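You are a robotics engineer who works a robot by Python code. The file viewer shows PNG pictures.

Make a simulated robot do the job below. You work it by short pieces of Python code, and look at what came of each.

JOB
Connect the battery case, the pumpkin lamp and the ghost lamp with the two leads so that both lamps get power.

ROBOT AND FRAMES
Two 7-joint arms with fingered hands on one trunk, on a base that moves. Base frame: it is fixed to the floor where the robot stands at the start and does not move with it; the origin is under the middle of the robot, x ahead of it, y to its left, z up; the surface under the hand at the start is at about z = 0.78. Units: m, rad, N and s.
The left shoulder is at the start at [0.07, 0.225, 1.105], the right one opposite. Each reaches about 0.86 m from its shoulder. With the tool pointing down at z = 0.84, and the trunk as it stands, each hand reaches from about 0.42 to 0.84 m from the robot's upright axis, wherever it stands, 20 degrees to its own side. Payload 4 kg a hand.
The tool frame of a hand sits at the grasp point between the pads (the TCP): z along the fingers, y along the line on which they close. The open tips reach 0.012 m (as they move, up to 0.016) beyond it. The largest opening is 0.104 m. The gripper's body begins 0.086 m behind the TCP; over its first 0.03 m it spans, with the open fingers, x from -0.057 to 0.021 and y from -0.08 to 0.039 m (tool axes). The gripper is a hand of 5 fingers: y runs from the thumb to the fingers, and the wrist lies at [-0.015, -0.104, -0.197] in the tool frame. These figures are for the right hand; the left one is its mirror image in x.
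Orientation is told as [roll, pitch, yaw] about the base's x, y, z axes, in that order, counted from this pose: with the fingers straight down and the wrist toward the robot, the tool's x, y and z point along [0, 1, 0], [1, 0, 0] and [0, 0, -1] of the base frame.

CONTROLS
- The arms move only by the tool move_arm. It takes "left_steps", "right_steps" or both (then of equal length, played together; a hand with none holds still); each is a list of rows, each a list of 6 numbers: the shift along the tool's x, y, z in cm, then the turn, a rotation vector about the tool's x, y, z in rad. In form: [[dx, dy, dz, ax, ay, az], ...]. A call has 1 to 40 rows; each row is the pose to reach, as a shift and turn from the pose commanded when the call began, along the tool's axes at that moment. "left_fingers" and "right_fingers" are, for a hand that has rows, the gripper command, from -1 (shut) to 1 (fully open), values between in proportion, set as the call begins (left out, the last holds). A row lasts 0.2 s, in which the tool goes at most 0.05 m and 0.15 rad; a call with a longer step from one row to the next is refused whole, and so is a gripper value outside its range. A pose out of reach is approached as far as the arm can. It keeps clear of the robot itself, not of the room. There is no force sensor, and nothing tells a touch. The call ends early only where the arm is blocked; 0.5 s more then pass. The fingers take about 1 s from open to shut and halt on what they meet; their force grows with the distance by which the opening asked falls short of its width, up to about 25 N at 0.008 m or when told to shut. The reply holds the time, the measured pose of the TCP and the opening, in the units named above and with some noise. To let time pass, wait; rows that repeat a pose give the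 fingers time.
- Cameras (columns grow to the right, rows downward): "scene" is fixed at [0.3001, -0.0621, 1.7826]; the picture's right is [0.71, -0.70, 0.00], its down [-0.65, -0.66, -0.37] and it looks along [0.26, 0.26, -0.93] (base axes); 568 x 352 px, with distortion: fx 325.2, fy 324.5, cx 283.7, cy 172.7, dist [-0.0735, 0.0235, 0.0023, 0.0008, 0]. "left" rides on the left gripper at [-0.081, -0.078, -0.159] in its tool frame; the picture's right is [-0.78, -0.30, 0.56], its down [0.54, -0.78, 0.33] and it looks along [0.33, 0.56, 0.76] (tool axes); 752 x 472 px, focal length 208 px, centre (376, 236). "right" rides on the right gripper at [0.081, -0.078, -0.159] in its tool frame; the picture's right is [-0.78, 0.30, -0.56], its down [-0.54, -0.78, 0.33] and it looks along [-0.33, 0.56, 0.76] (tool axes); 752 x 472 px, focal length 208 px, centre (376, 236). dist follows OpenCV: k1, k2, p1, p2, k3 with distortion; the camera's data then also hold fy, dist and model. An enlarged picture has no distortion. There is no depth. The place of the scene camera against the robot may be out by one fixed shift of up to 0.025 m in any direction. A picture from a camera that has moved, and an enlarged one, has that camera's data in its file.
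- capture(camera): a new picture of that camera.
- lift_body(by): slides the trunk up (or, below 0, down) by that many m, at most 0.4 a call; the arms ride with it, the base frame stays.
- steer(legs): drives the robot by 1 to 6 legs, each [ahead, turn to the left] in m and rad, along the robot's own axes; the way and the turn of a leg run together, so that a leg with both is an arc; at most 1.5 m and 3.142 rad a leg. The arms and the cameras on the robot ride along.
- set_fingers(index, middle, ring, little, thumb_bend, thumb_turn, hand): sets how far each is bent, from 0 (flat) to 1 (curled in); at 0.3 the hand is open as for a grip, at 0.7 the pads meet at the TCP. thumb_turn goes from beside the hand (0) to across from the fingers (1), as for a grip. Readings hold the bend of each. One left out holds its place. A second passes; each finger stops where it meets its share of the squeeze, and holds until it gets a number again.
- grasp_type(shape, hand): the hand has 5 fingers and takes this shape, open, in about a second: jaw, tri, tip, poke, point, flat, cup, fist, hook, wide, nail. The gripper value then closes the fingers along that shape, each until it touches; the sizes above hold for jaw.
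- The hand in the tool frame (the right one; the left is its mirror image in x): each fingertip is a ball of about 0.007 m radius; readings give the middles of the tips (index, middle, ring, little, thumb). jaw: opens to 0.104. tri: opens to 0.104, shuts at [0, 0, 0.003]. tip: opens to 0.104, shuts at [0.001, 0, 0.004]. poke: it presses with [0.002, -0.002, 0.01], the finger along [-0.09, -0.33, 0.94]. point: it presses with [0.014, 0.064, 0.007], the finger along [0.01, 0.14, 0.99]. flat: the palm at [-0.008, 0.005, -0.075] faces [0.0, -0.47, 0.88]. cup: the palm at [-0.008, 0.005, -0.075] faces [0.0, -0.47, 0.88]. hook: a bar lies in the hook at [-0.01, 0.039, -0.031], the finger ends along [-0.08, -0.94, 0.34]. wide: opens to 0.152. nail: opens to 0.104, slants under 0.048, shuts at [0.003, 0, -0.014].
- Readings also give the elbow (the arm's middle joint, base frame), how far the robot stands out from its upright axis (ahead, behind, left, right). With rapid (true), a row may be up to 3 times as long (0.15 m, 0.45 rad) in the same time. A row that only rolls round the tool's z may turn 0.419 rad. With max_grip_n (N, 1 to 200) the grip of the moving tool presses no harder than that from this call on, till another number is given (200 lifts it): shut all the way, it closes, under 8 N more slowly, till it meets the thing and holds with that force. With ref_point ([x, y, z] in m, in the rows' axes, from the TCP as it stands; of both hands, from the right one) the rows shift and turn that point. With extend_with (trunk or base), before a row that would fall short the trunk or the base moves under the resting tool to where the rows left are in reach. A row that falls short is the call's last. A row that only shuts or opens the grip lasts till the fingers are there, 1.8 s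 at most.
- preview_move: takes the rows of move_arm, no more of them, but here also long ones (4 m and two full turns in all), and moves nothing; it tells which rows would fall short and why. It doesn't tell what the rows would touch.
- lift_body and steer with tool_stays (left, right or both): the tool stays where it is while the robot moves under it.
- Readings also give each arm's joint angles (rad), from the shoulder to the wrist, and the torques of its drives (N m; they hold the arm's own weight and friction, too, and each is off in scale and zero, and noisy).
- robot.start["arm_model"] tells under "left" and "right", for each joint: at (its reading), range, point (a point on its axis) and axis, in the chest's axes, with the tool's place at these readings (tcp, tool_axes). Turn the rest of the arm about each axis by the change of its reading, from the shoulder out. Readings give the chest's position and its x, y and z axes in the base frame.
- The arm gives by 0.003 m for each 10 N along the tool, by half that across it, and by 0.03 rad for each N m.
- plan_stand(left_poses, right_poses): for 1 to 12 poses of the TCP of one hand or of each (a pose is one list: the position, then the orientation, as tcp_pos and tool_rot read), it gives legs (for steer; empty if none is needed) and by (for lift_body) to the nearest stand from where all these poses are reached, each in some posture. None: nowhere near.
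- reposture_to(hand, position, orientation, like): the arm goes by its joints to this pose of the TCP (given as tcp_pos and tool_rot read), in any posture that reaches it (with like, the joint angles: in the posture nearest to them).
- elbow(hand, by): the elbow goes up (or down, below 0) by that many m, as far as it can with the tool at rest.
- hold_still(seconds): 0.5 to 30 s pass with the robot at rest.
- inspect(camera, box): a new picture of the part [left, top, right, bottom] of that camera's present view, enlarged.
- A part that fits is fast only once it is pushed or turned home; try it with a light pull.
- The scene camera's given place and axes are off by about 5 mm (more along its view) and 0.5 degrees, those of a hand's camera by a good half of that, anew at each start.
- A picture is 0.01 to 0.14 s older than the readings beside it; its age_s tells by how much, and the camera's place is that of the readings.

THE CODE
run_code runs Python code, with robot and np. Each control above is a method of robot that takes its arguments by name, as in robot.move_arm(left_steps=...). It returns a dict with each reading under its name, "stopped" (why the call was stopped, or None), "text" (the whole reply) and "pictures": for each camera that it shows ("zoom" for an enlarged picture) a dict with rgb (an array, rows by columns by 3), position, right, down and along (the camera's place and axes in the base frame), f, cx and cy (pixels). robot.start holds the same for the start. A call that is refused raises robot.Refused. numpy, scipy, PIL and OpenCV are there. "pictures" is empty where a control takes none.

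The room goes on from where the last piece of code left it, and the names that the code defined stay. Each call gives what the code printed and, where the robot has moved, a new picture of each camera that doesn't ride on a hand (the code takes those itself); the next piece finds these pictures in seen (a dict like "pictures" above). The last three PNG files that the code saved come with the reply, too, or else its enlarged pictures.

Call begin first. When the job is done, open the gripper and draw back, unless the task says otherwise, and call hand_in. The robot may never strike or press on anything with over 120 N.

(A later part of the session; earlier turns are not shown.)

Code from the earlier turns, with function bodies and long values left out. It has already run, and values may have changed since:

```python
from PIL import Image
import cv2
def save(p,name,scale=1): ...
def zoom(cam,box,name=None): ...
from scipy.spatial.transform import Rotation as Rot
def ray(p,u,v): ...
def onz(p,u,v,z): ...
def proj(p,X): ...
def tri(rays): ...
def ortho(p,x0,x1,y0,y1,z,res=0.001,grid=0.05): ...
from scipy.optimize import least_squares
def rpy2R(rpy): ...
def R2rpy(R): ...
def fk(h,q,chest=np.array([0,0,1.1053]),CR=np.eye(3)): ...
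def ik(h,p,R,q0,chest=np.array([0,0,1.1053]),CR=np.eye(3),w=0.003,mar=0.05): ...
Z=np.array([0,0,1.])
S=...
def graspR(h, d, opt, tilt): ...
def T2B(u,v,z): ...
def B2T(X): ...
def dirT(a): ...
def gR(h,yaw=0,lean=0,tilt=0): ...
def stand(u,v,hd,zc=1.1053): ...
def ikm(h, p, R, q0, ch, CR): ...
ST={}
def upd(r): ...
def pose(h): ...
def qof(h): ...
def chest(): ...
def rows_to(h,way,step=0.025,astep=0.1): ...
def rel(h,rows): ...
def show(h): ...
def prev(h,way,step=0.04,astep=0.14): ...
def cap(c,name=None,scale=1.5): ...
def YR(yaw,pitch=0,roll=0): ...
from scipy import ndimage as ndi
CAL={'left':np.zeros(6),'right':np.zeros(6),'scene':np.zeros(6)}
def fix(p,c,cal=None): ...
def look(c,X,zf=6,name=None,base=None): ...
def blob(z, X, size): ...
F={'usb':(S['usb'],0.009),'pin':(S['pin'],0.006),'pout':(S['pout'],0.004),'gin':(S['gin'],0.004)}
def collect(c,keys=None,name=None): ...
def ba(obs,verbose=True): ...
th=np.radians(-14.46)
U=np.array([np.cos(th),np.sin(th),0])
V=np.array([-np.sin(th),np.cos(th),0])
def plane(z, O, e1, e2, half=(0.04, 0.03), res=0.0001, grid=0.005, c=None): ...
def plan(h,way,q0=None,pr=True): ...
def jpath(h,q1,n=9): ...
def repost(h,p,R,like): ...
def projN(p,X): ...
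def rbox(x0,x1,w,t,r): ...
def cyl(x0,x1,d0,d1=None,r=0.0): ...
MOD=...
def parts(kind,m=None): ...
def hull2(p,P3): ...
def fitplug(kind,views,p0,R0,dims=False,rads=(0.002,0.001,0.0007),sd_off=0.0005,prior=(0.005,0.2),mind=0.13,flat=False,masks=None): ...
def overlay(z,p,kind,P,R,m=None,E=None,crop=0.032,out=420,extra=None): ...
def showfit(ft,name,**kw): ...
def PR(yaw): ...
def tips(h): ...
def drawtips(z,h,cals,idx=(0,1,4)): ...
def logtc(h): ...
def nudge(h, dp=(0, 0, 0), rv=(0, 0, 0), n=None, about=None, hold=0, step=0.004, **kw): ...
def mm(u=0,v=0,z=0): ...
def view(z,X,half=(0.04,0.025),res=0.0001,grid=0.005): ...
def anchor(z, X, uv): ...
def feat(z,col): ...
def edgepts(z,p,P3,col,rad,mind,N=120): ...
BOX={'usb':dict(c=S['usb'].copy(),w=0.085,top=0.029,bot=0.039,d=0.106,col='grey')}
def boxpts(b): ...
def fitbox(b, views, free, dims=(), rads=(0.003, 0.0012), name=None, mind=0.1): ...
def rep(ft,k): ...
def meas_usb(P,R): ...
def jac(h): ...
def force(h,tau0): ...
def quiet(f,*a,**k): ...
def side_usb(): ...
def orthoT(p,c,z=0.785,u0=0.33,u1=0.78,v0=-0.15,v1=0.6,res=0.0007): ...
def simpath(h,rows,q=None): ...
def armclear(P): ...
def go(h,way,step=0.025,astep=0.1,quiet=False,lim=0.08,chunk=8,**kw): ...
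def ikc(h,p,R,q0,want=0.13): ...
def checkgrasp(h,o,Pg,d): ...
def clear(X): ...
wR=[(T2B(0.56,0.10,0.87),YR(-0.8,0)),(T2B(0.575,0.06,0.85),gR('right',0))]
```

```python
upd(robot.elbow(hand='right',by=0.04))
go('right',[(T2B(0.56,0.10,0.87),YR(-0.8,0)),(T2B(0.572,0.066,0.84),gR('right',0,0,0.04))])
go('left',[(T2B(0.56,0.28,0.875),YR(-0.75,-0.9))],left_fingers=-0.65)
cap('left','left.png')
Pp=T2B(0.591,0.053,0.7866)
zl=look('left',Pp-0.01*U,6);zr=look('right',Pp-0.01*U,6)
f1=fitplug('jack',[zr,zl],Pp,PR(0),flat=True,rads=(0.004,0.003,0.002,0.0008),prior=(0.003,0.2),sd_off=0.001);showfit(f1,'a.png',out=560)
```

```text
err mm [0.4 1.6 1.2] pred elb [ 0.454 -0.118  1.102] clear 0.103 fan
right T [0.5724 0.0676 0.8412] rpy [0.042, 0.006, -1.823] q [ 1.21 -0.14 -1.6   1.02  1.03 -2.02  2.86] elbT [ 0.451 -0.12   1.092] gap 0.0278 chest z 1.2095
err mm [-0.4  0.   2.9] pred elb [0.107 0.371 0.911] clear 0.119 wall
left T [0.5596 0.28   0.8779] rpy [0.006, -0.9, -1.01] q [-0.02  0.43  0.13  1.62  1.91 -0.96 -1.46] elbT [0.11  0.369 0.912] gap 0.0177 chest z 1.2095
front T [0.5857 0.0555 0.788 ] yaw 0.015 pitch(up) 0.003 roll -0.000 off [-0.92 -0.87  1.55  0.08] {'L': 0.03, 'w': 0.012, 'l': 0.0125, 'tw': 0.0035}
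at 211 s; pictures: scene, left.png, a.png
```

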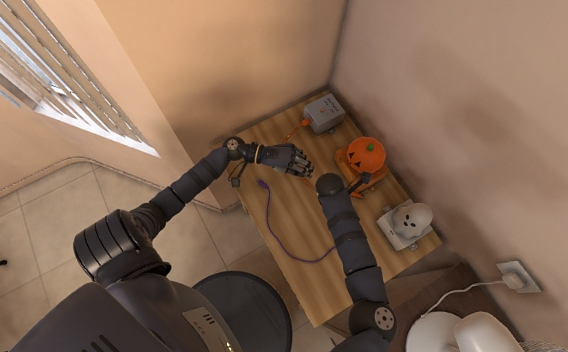

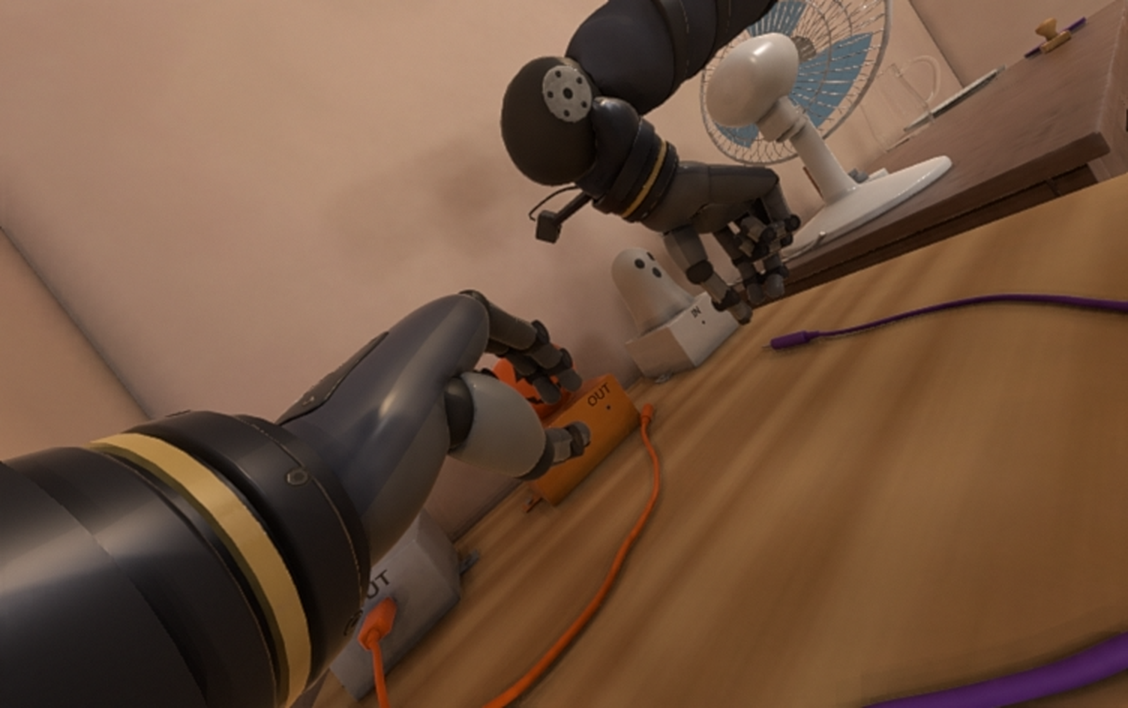

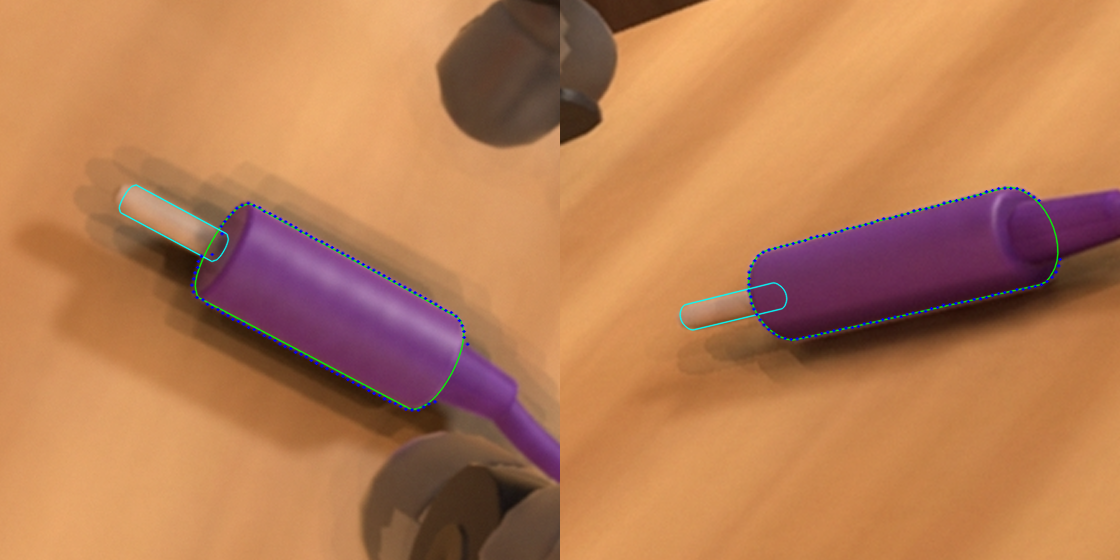

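```python
MOD['jack']['l']=0.013
upd(robot.elbow(hand='right',by=0.04));show('right')
d=dirT(0.015);Pg=f1['P']-0.0185*d;Pg[2]=0.7975;Rg=gR('right',0.015,0,0.04)
go('right',[(Pg+0.02*Z,Rg),(Pg,Rg)],step=0.008)
checkgrasp('right','left',Pg,d)
```

```text
right T [0.5721 0.068  0.8415] rpy [0.04, 0.007, -1.822] q [ 1.35 -0.17 -1.85  1.02  1.33 -1.87  2.92] elbT [ 0.464 -0.111  1.135] gap 0.0278 chest z 1.2091
err mm [-0.7  0.9 -2.7] pred elb [ 0.457 -0.115  1.113] clear 0.130 fan
right T [0.5665 0.0561 0.7948] rpy [0.042, 0.0, -1.806] q [ 1.18 -0.13 -1.72  1.    1.08 -1.9   2.88] elbT [ 0.449 -0.124  1.083] gap 0.0278 chest z 1.2092
[[0.5758 0.0358 0.7906]
 [0.558  0.0354 0.7906]
 [0.5648 0.0775 0.7916]] 0.0278
at 214 s; pictures: scene, a.png, b.png
```

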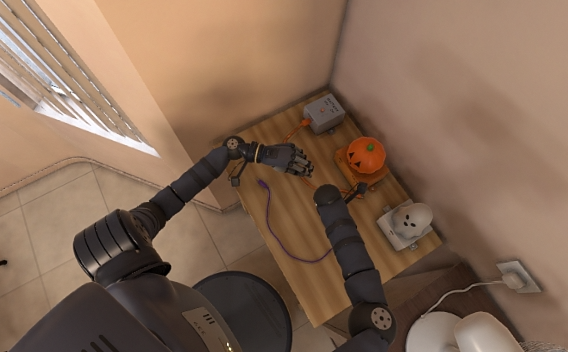

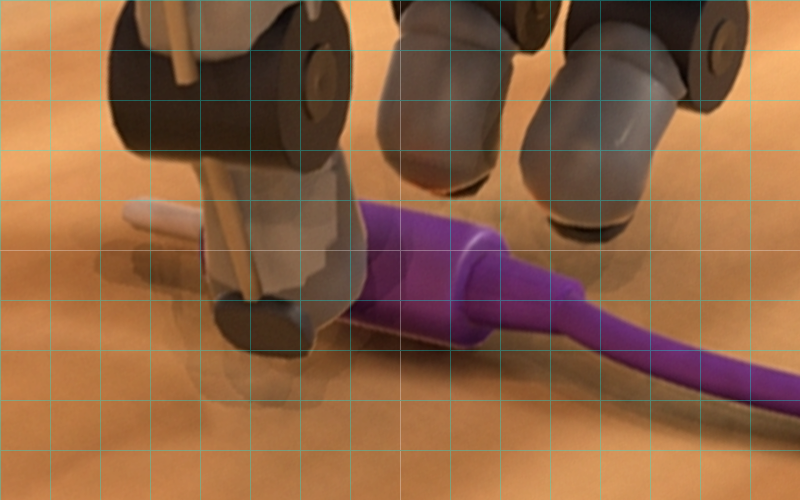

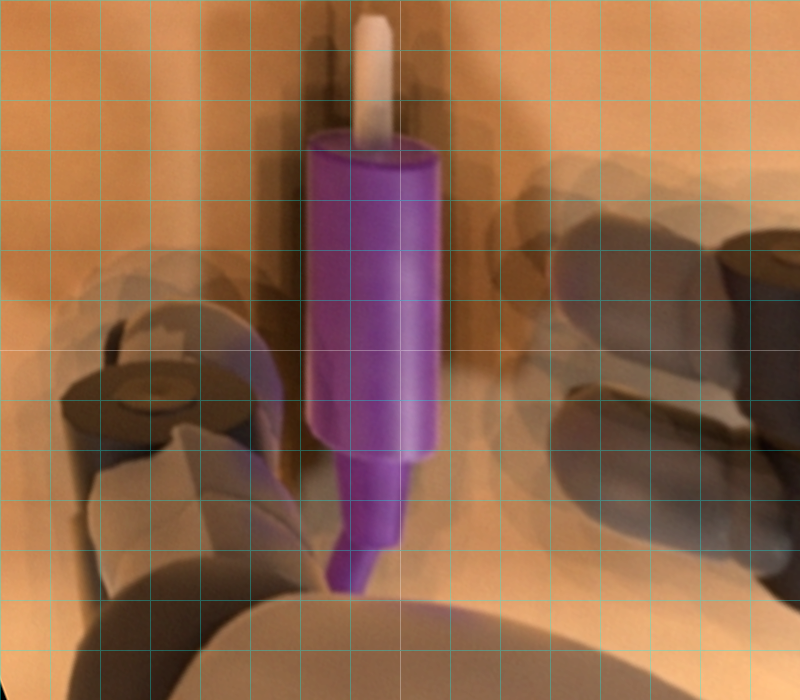

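```python
tauR=np.array(ST['right_joint torques'])
nudge('right',mm(1.0,0,-3.2),step=0.002,hold=1);print(force('right',tauR),B2T(pose('right')[0]))
nudge('right',n=3,left_steps=None,right_fingers=-1,max_grip_n=5) if False else nudge('right',n=3,right_fingers=-1,max_grip_n=5)
print(ST['right_finger_gap'],ST['right_fingertips'])
z=look('left',Pg,6);i1=view(z,Pg-0.008*Z,(0.04,0.025))
nudge('right',n=2,right_fingers=-1,max_grip_n=18)
print(ST['right_finger_gap'],ST['right_fingertips'])
nudge('right',mm(0,0,30),step=0.006)
print(ST['right_finger_gap'],ST['right_fingertips'])
p=pose('right')[0];z=look('left',p,6);i2=view(z,p-0.004*Z,(0.04,0.025))
Image.fromarray(np.concatenate([i1,i2],0)).save('a.png');look('right',p,5,'b.png')
```

```text
[-0.5  0.4 -0.5] [0.5682 0.0551 0.793 ]
0.0049 [[0.0088, 0.0079, 0.0059], [-0.0082, 0.0082, 0.0044], [-0.0249, -0.0064, -0.0606], [-0.0355, -0.0079, -0.0661], [-0.0006, -0.0133, 0.0033]]
0.0044 [[0.0088, 0.0079, 0.0059], [-0.0084, 0.0093, 0.004], [-0.0253, -0.0059, -0.0656], [-0.0367, -0.0054, -0.0697], [-0.0007, -0.0117, 0.0035]]
0.0042 [[0.0088, 0.0079, 0.0059], [-0.0084, 0.0093, 0.004], [-0.025, -0.0046, -0.0642], [-0.0367, -0.0054, -0.0697], [-0.0007, -0.0117, 0.0035]]
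at 219 s; pictures: scene, a.png, b.png
```

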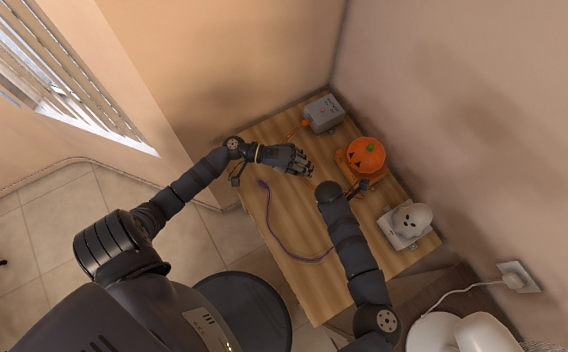

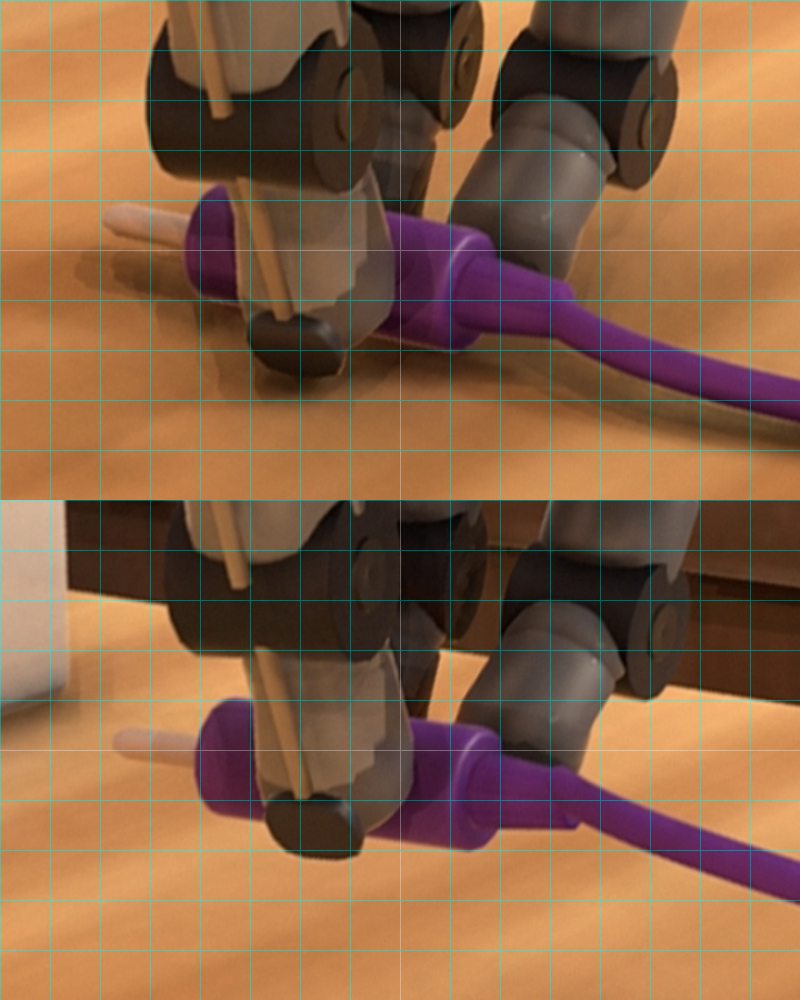

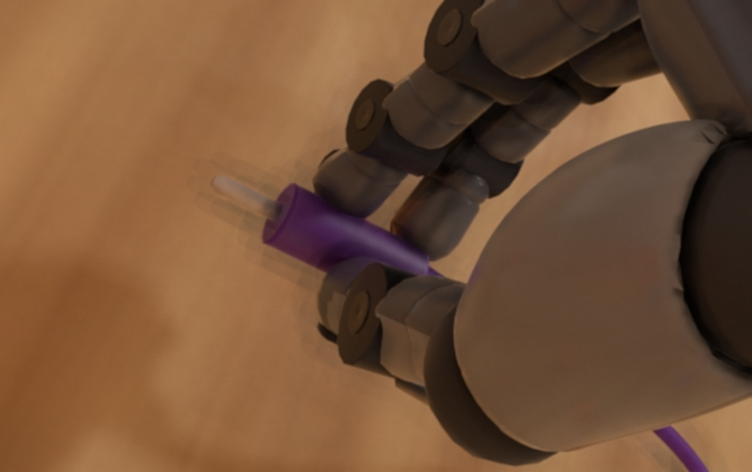

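```python
Rg=gR('right',0,-0.15,0.04)
go('right',[(T2B(0.60,0.02,0.828),Rg),(T2B(0.643,0.003,0.826),Rg)],step=0.012,astep=0.05)
go('left',[(T2B(0.59,0.21,0.865),YR(-0.95,-0.95))])
zl=look('left',S['gin'],6);b=blob(zl,S['gin'],0.004);zla=anchor(zl,S['gin'],b[1])
Image.fromarray(plane(zla,S['gin'],-V,Z,(0.065,0.045),0.00016)).save('a.png')
cap('left','left.png');cap('right','right.png')
```

```text
err mm [-0.6 -0.3 -0.1] pred elb [ 0.471 -0.186  1.107] clear 0.092 fan
right T [0.6424 0.0027 0.8259] rpy [0.043, 0.149, -1.829] q [ 1.26  0.07 -1.63  1.04  1.1  -1.78  2.72] elbT [ 0.471 -0.183  1.108] gap 0.0038 chest z 1.2086
err mm [-0.4 -0.2 -2. ] pred elb [0.167 0.348 0.906] clear 0.114 table
left T [0.5896 0.2098 0.863 ] rpy [-0.002, -0.956, -1.201] q [ 0.16  0.34 -0.01  1.42  1.93 -1.1  -1.56] elbT [0.169 0.343 0.905] gap 0.0177 chest z 1.2086
left anchor shift mm [0.3137 2.0818]
at 225 s; pictures: scene, a.png, left.png, right.png
```

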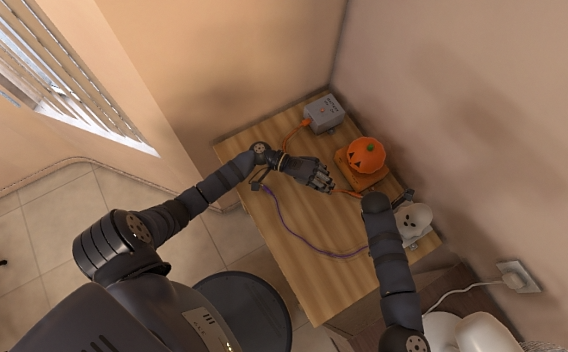

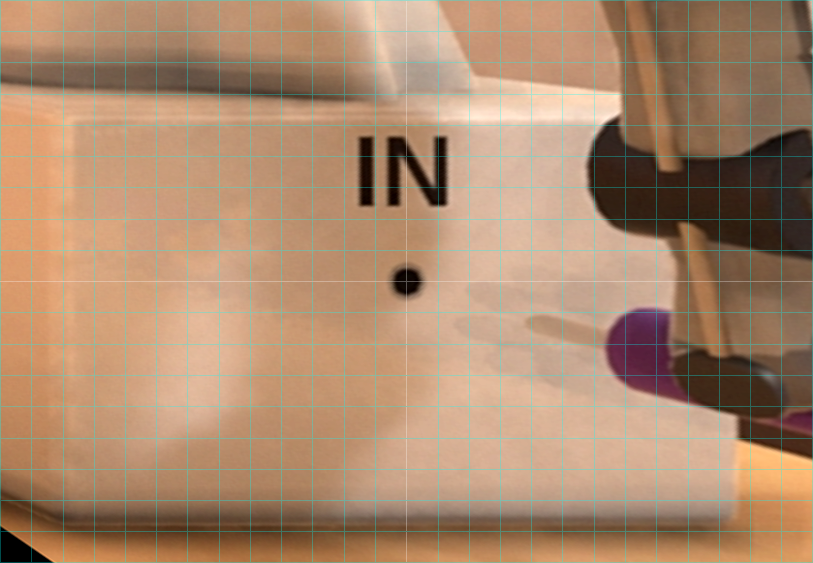

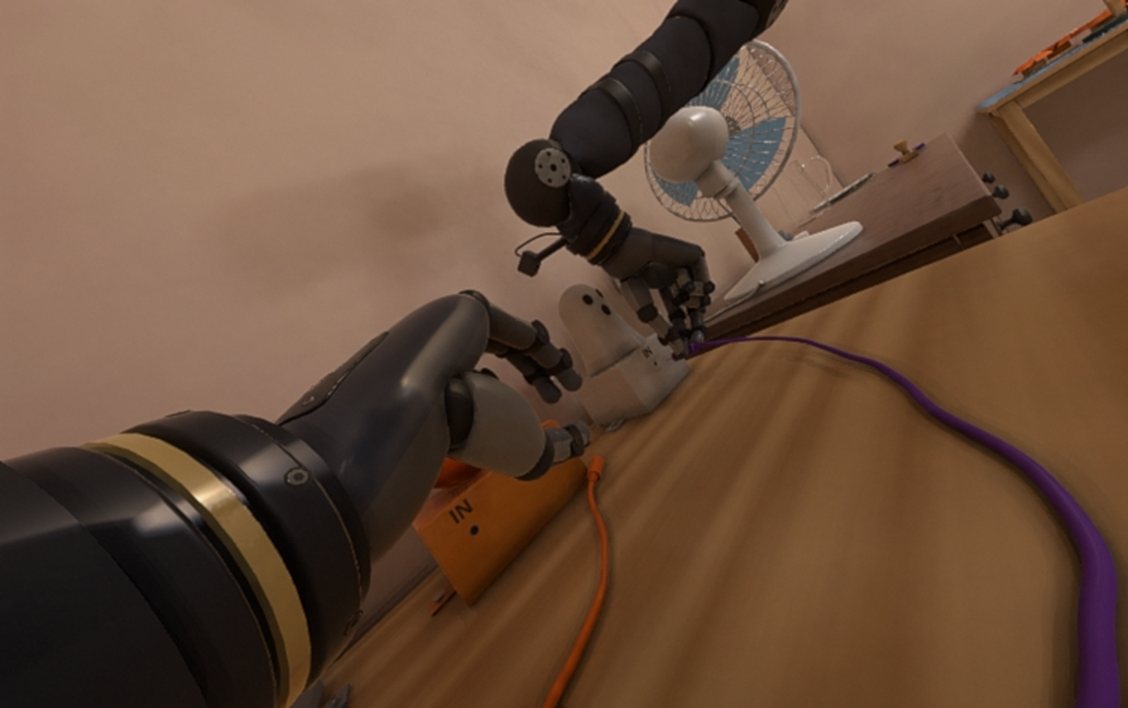

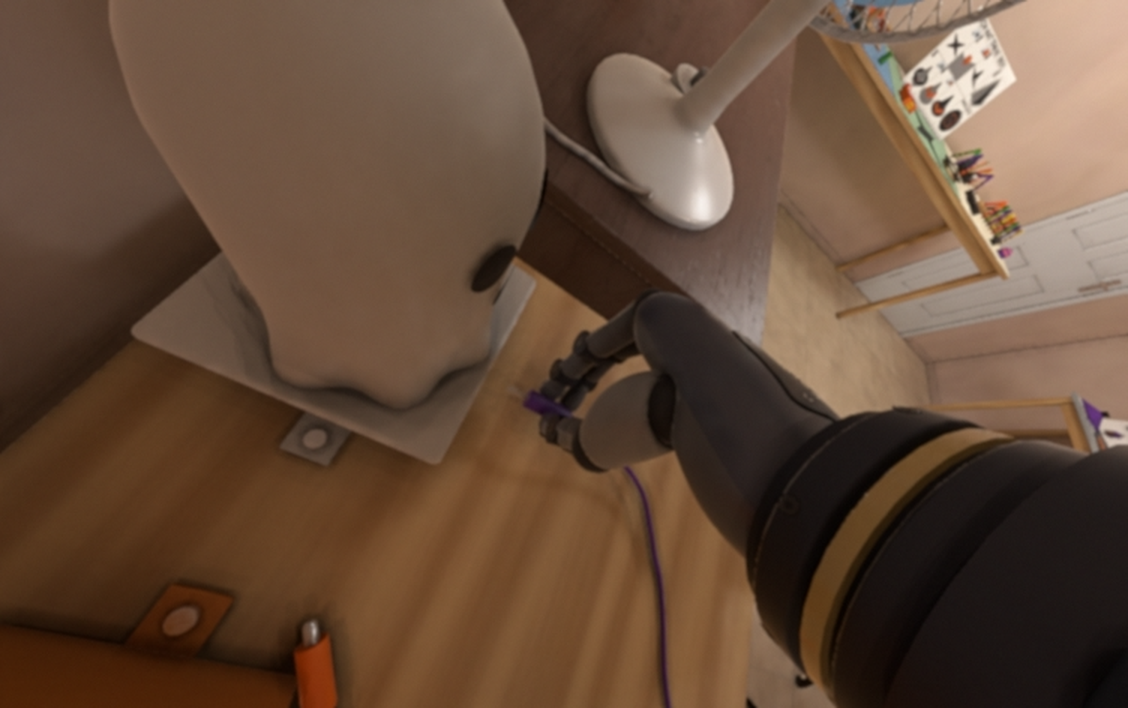

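```python
BOX['gin']=dict(c=S['gin'].copy(),w=0.1085,top=0.028,bot=0.0393,d=0.10,col='grey')
zl2=look('left',S['gin'],4);zl2=anchor(zl2,S['gin'],blob(zl2,S['gin'],0.004)[1])
zw=look('right',S['gin']+0.02*U+0.01*V,2.2)
bb,_=fitbox(BOX['gin'],[zl2,zw],[False,True],dims=('w','d','bot'),name='a.png',mind=0.07)
```

```text
left anchor shift mm [0.2382 2.0621]
cam shifts mm [array([-0., -0., -0.]), array([ 1.1, -1.4,  0.2])] {'w': np.float64(0.1089), 'd': np.float64(0.1007), 'bot': np.float64(0.0394)}
at 225 s; pictures: a.png
```

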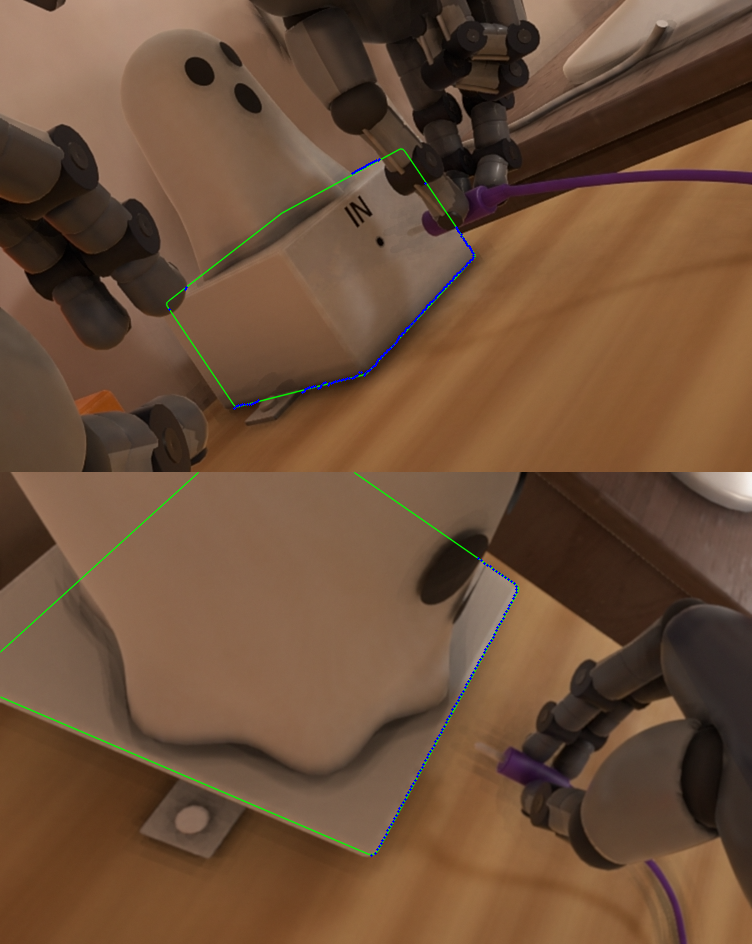

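```python
def edgepts_any(z,p,P3,rad,mind,N=400):
    poly,_=hull2(p,P3)
    if 'flog' not in z:
        a=np.log(np.asarray(z['rgb']).astype(np.float32)+8);a=cv2.GaussianBlur(a,(0,0),0.8)
        z['flog']=np.stack([0.45*a.mean(2),a[...,0]-a[...,1],a[...,1]-a[...,2]],-1)
    f=z['flog'];out=[]
    cl=np.vstack([poly,poly[:1]]);seg=np.linalg.norm(np.diff(cl,axis=0),axis=1);cs=np.r_[0,np.cumsum(seg)]
    for s in np.linspace(0,cs[-1],N,endpoint=False):
        i=min(np.searchsorted(cs,s,'right')-1,len(seg)-1);d=(cl[i+1]-cl[i])/max(seg[i],1e-9);q=cl[i]+d*(s-cs[i]);n=np.array([d[1],-d[0]])
        ts=np.arange(-rad-2,rad+2.01,0.5);pp=q+ts[:,None]*n
        if pp.min()<1 or pp[:,0].max()>f.shape[1]-2 or pp[:,1].max()>f.shape[0]-2: continue
        v=np.stack([ndi.map_coordinates(f[...,c],[pp[:,1],pp[:,0]],order=1) for c in range(3)],1);g=np.linalg.norm(v[:-6]-v[6:],axis=1);j=np.argmax(g)
        if g[j]<mind or j==0 or j==len(g)-1: continue
        out.append(q+n*ts[j+3])
    return np.array(out).reshape(-1,2)
def movecam(p,t,rv):
    Rm=Rot.from_rotvec(rv).as_matrix();return dict(p,position=np.array(p['position'])+t,right=Rm@p['right'],down=Rm@p['down'],along=Rm@p['along'])
CAL['done']=np.zeros(6)
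def fitcam(b,z,marks=(),rads=(0.003,0.001),name=None,mind=0.06):
    p0=fix(z,z['cam']);x=np.zeros(6);sc=p0['f']/((b['c']-p0['position'])@p0['along']);B=boxpts(b)
    for rad in rads:
        E=edgepts_any(z,movecam(p0,x[:3],x[3:]),B,rad*sc,mind)
        def f(x):
            p=movecam(p0,x[:3],x[3:]);_,eq=hull2(p,B);res=(E@eq[:,:2].T+eq[:,2]).max(1)/sc/0.0002
            res=np.sign(res)*np.sqrt(np.log1p(res**2))*0.3
            return np.r_[res,x[:3]/0.001,x[3:]/0.003,np.concatenate([[]]+[(proj(p,X)-uv)/sc/0.00003 for X,uv in marks])]
        x=least_squares(f,x,x_scale=1e-3,max_nfev=40).x
    p=movecam(p0,x[:3],x[3:])
    if name:
        im=np.asarray(z['rgb']).astype(np.uint8).copy();poly,_=hull2(p,B);cv2.polylines(im,[np.round(poly*16).astype(np.int32)],True,(0,255,0),1,cv2.LINE_AA,4)
        for q in E: cv2.circle(im,(int(q[0]),int(q[1])),1,(0,0,255),-1)
        Image.fromarray(im).save(name)
    print(z['cam'],'cam shift mm',(B2T(x[:3])*1000).round(1),'turn',B2T(x[3:]).round(4),len(E))
    return {k:p[k] for k in('position','right','down','along')}
def withcam(z,cam): return dict(z,**cam,cam='done')
def meas(k,kind,h,P,R,blobok=True,zf=2.2,ctr=None,nm=('a.png','c.png')):
    o='left' if h=='right' else 'right'
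    zo=look(o,S[k]-0.01*U,6)
    if blobok:
        b=blob(zo,S[k],F[k][1]);zo=anchor(zo,S[k],b[1]);REF[k]=zo
    else: zo=track(k,zo)
    zw=look(h,S[k]+0.02*U if ctr is None else ctr,zf);cam=fitcam(BOX[k],zw,name=nm[0])
    zh=withcam(look(h,P,6),cam)
    ft=fitplug(kind,[zh,zo],P,R,rads=(0.004,0.002,0.0008),sd_off=0.00015,mind=0.12)
    showfit(ft,nm[1],out=560,extra=[S[k]]);rep(ft,k);return ft
def track(k,z):
    # anchor by the lettering above the socket, matched to the reference picture
    ref=REF[k];O=S[k]+0.0175*Z+TRK.get(k,0)*V
    a=plane(ref,O,-V,Z,(0.009,0.008),0.0001,0).mean(2).astype(np.float32);b=plane(z,O,-V,Z,(0.016,0.013),0.0001,0).mean(2).astype(np.float32)
    hp=lambda g:np.log(g+10)-cv2.GaussianBlur(np.log(g+10),(0,0),15)
    c=cv2.matchTemplate(hp(b),hp(a),cv2.TM_CCOEFF_NORMED);j,i=np.unravel_index(np.argmax(c),c.shape)
    Xs=O-V*(i-(c.shape[1]-1)/2)*1e-4-Z*(j-(c.shape[0]-1)/2)*1e-4
    print('match %.2f'%c.max(),end=' ');return anchor(z,O,proj(fix(z,z['cam']),Xs))
REF={};TRK={}
p=pose('right')[0]
ft=meas('gin','jack','right',p+0.0195*U-0.006*Z+0.001*V,PR(0))
```

```text
left anchor shift mm [0.3127 2.0828]
right cam shift mm [ 1.  -0.1  1.1] turn [-0.0013 -0.0013  0.0008] 107
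front T [0.6603 0.0065 0.8197] yaw 0.019 pitch(up) -0.014 roll -0.000 off [-0.15  0.04  0.08 -0.12] {'L': 0.03, 'w': 0.012, 'l': 0.013, 'tw': 0.0035}
tip - socket mm [-19.31   2.81  -1.45]
at 225 s; pictures: a.png, c.png
```

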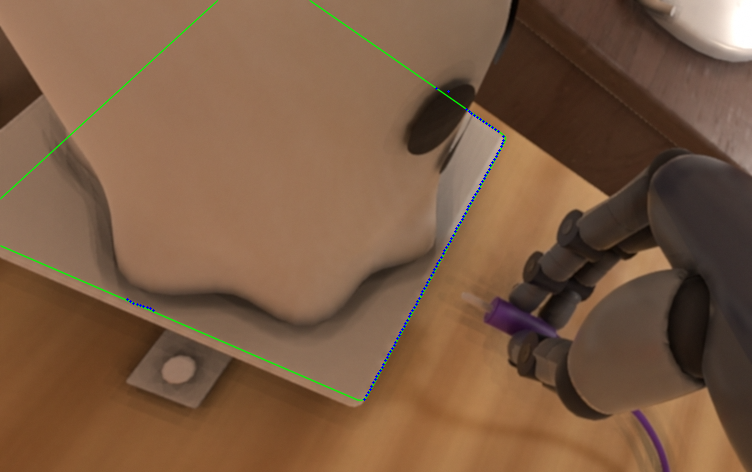

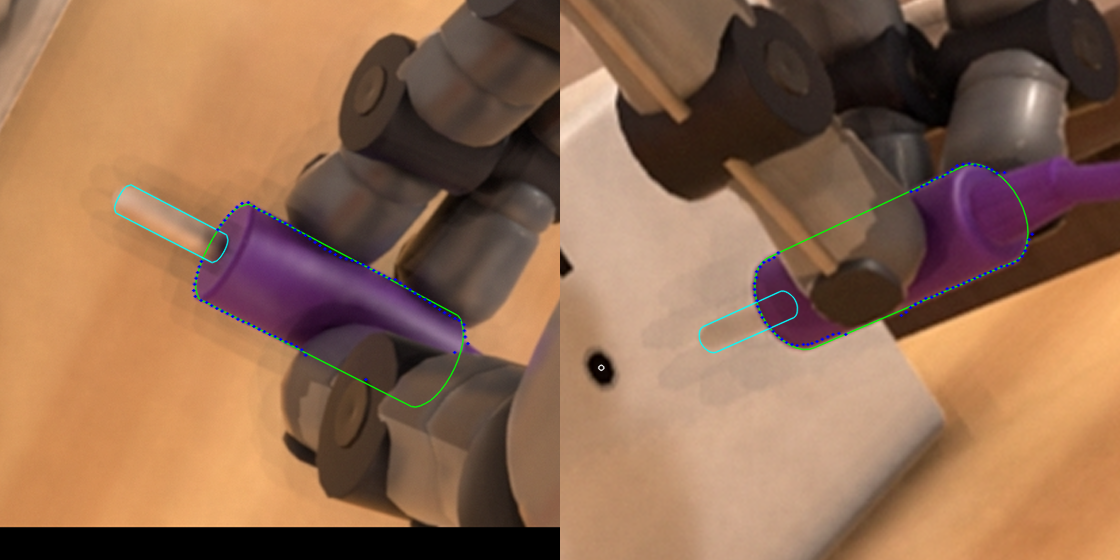

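```python
fitcam.__defaults__=((),(0.006,0.003,0.001),None,0.06)
ft=meas('gin','jack','right',ft['P'],ft['R'])
```

```text
left anchor shift mm [0.3089 2.0813]
right cam shift mm [ 0.7 -2.4 -1.1] turn [-0.0023 -0.0011  0.0008] 208
front T [0.661  0.0049 0.8199] yaw 0.017 pitch(up) 0.003 roll -0.000 off [ 0.15 -0.04 -0.1   0.12] {'L': 0.03, 'w': 0.012, 'l': 0.013, 'tw': 0.0035}
tip - socket mm [-18.63   1.19  -1.07]
at 225 s; pictures: a.png, c.png
```

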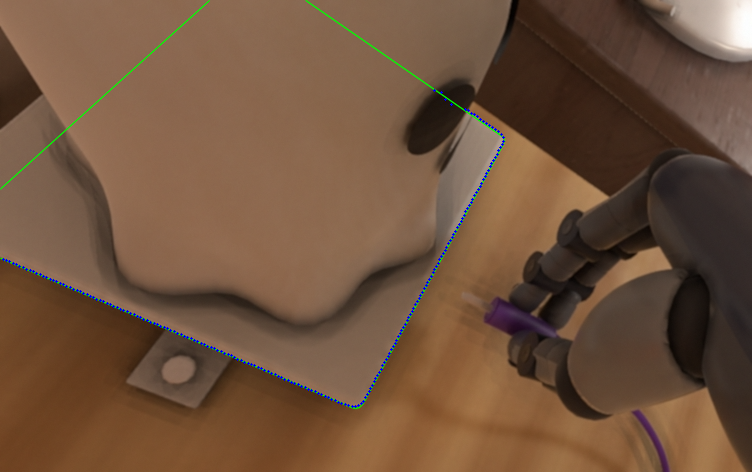

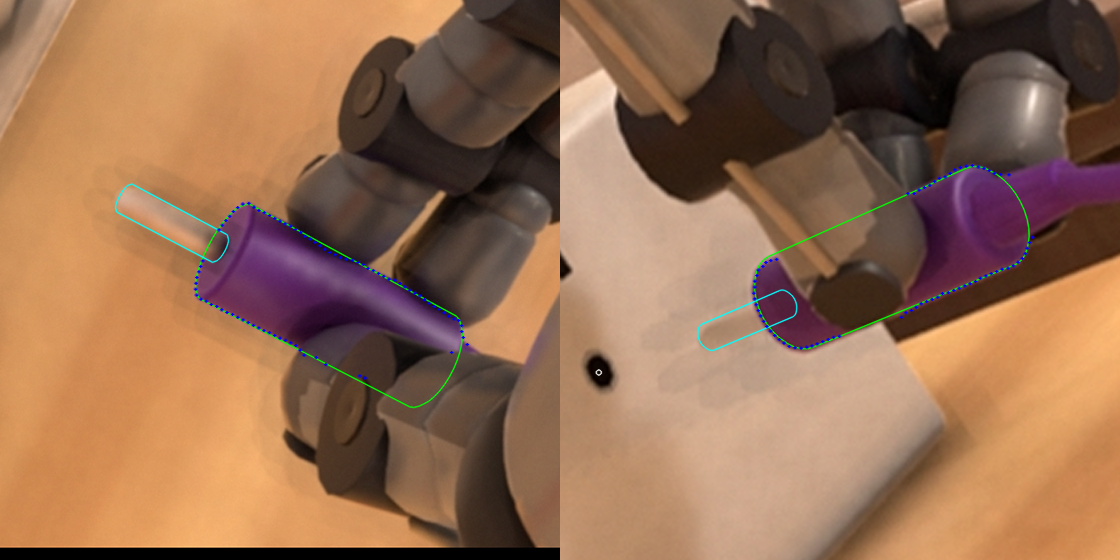

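```python
def align(h,k,ft,gap,rot=True):
    tip=ft['P']+ft['R'][:,0]*ft['m']['l'];rv=np.cross(ft['R'][:,0],U) if rot else np.zeros(3)
    nudge(h,S[k]-gap*U-tip,rv=rv,about=tip,hold=2,step=0.003)
    return S[k]-(gap+ft['m']['l'])*U
P=align('right','gin',ft,0.004)
ft=meas('gin','jack','right',P,PR(0),blobok=False)
Image.fromarray(view(ft['views'][1],S['gin']-0.008*U,(0.025,0.016),0.00006)).save('b.png')
tauR=np.array(ST['right_joint torques'])
```

```text
match 0.99 left anchor shift mm [0.3297 2.0762]
right cam shift mm [ 0.2 -2.4  0.2] turn [-0.0034 -0.0003  0.0012] 197
front T [0.6746 0.004  0.8218] yaw 0.004 pitch(up) 0.008 roll 0.000 off [ 0.23 -0.07 -0.13  0.19] {'L': 0.03, 'w': 0.012, 'l': 0.013, 'tw': 0.0035}
tip - socket mm [-5.    0.15  0.88]
at 228 s; pictures: scene, a.png, c.png, b.png
```

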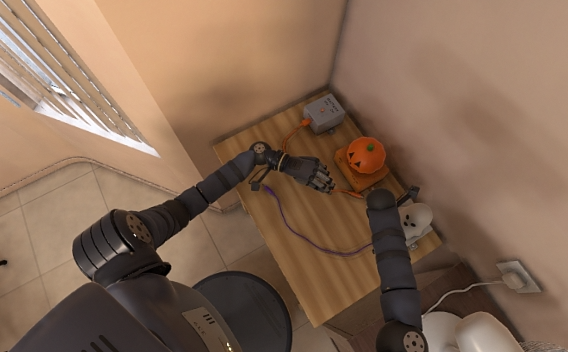

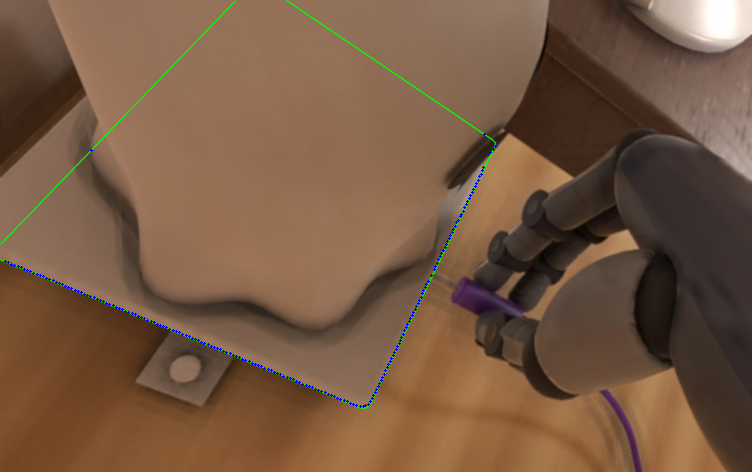

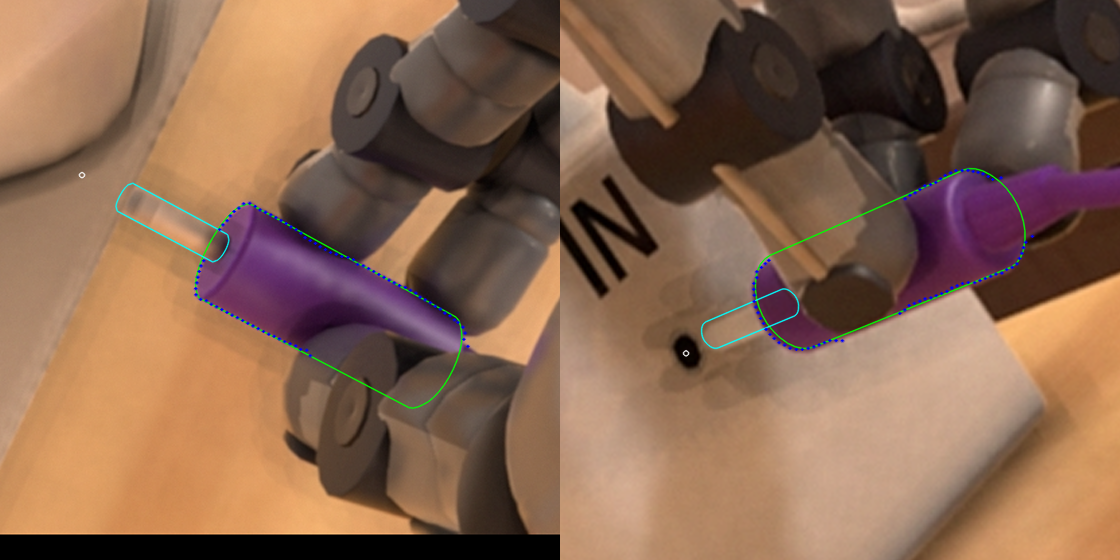

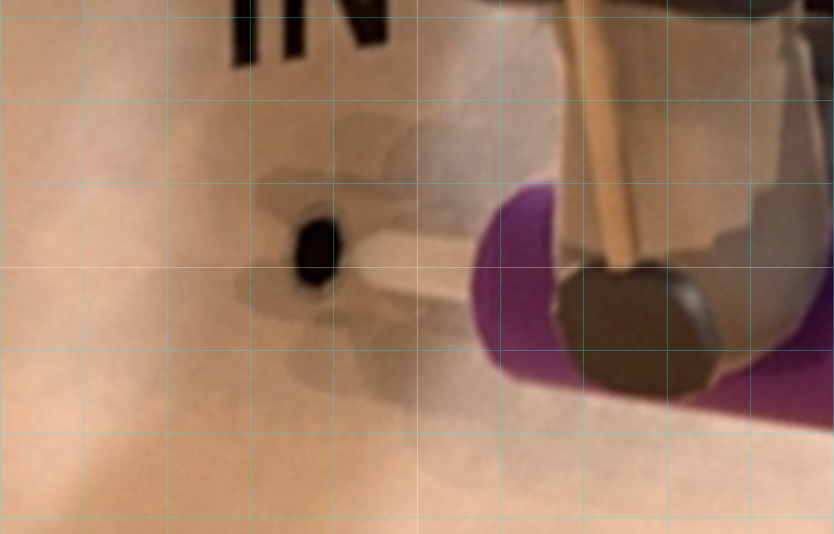

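```python
def side(k,o,half=(0.025,0.012)):
    z=quiet(track,k,look(o,S[k]-0.01*U,6));return view(z,S[k]-0.008*U,half,0.00006)
ims=[]
for s in [2.5,2.0]:
    nudge('right',mm(s,0,-0.15),step=0.001,hold=1);print(force('right',tauR),B2T(pose('right')[0]));ims.append(side('gin','left'))
Image.fromarray(np.concatenate(ims,0)).save('b.png')
ft=meas('gin','jack','right',ft['P']+0.0045*U,PR(0),blobok=False)
```

```text
[ 0.2  0.1 -0.1] [0.6593 0.0031 0.8268]
[ 0.4 -0.3 -0.6] [0.6606 0.0035 0.8259]
match 0.92 left anchor shift mm [0.2734 1.9931]
right cam shift mm [ 0.4 -1.5 -0.3] turn [-0.0024 -0.0006  0.0013] 197
front T [0.6791 0.0041 0.8207] yaw 0.001 pitch(up) -0.001 roll -0.000 off [ 0.2  -0.06 -0.11  0.17] {'L': 0.03, 'w': 0.012, 'l': 0.013, 'tw': 0.0035}
tip - socket mm [-0.51  0.19 -0.33]
at 230 s; pictures: scene, b.png, a.png, c.png
```

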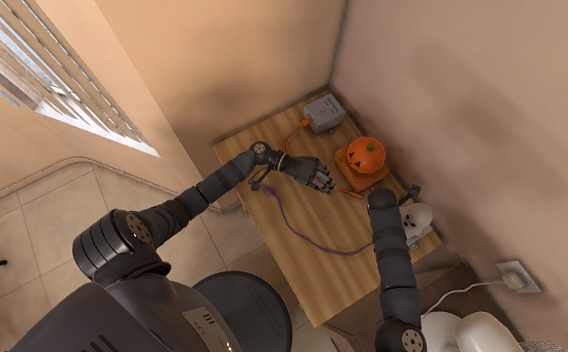

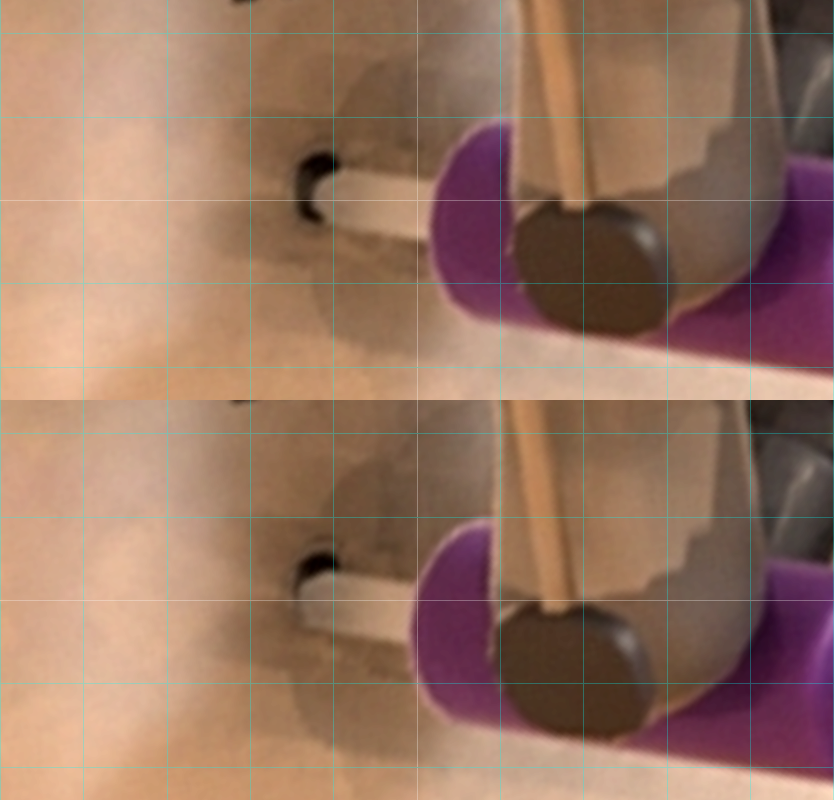

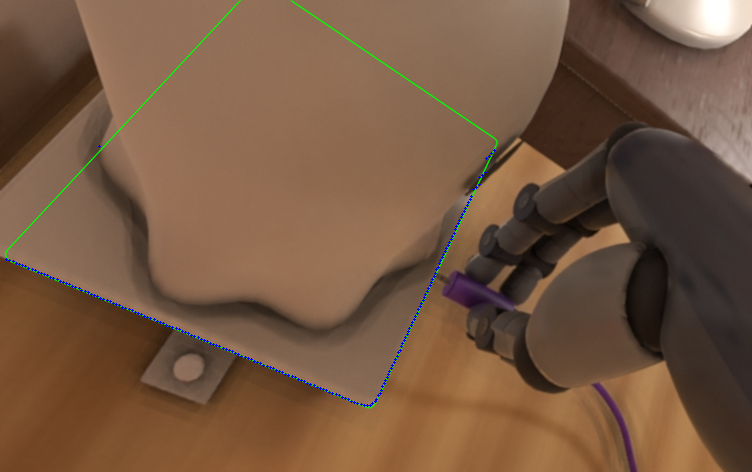

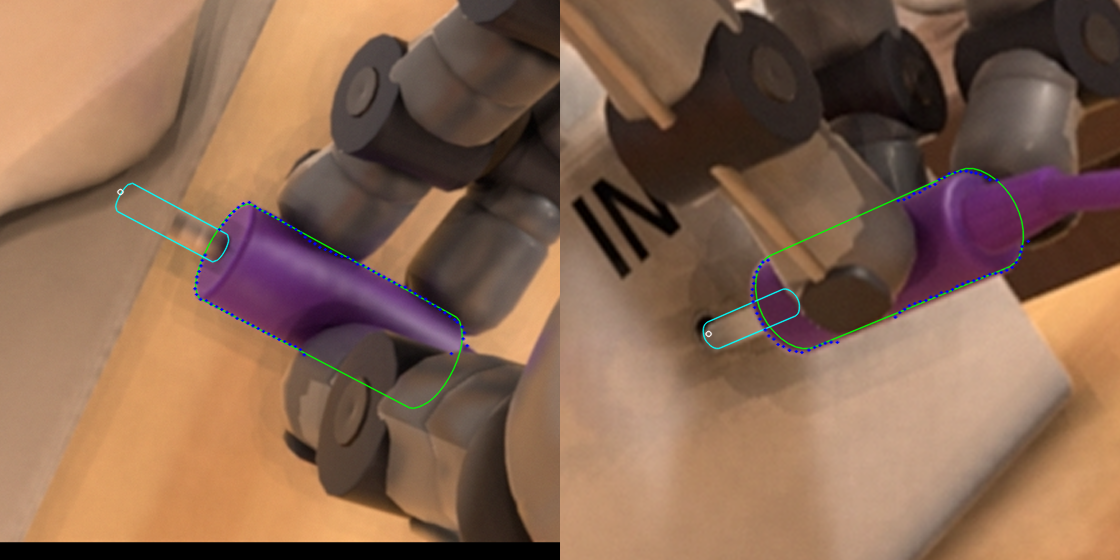

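```python
ims=[]
for dp in [mm(-0.3,0,0.8),mm(2,0,0.1),mm(2,0,0)]:
    nudge('right',dp,step=0.001,hold=1);print(force('right',tauR),B2T(pose('right')[0]));ims.append(side('gin','left',(0.025,0.010)))
Image.fromarray(np.concatenate(ims,0)).save('b.png')
```

```text
[ 1.   0.4 -0.5] [0.6604 0.0032 0.8259]
[ 2.3  2.2 -0. ] [0.6631 0.0016 0.8262]
[2.6 1.8 0.3] [0.6643 0.0028 0.8279]
at 233 s; pictures: scene, b.png
```

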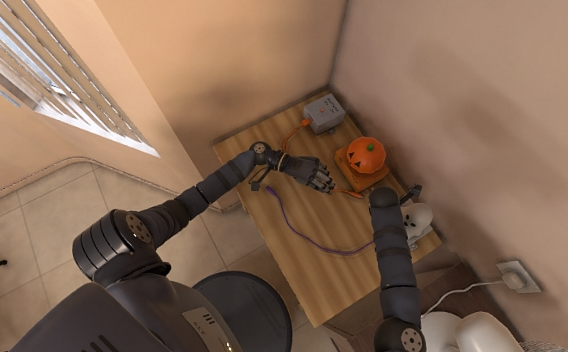

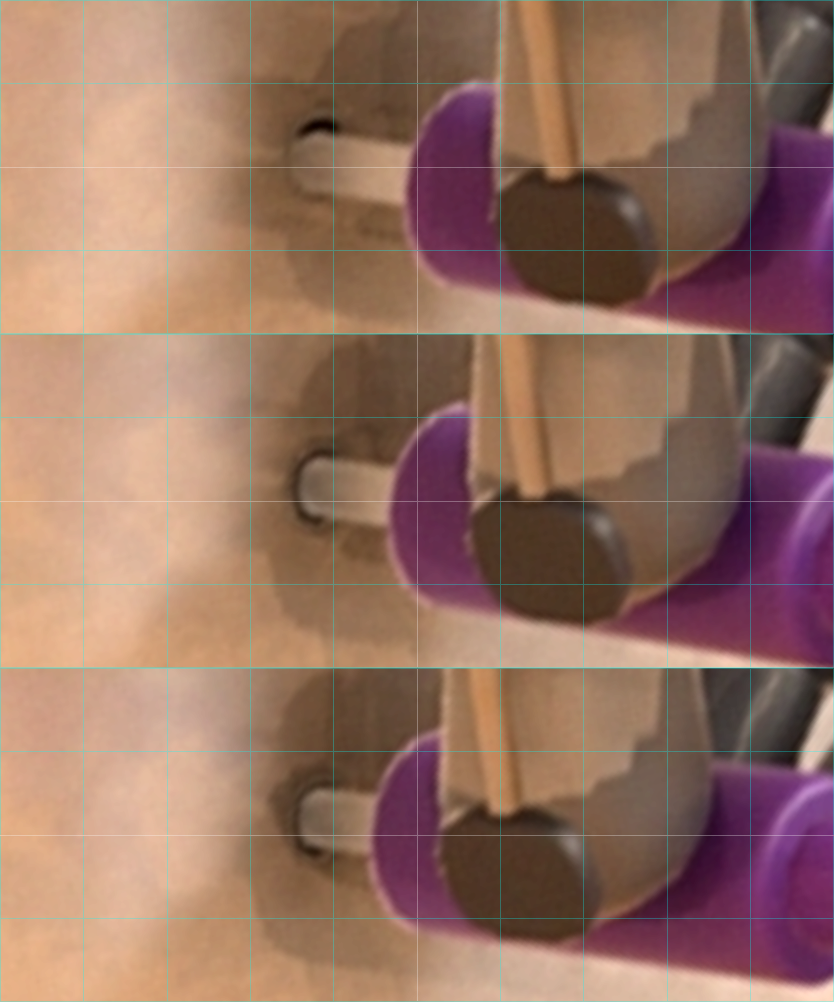

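```python
def push(h,k,tau0,steps,cap_,half=(0.025,0.009),gain=0.3):
    o='left' if h=='right' else 'right';ims=[];Fq=force(h,tau0)
    for s in steps:
        nudge(h,mm(s,-np.clip(gain*Fq[1],-.6,.6),-np.clip(gain*Fq[2],-.5,.5)),step=0.001,hold=1);Fq=force(h,tau0)
        print(Fq,B2T(pose(h)[0]),ST[h+'_finger_gap']);ims.append(side(k,o,half))
        if Fq[0]>cap_: break
    Image.fromarray(np.concatenate(ims,0)).save('b.png')
push('right','gin',tauR,[2.5,2.5,2.5,2,2],12)
```

```text
[ 4.6  0.1 -0.8] [0.6647 0.0034 0.8257] 0.0043
[ 4.8  0.2 -0.7] [0.6685 0.003  0.8274] 0.0043
[ 7.8  1.7 -0.5] [0.6708 0.0031 0.8267] 0.0042
[10.6  1.2 -1.4] [0.671  0.0025 0.8271] 0.0042
[12.2  1.4 -2.3] [0.6722 0.0027 0.8287] 0.0042
at 239 s; pictures: scene, b.png
```

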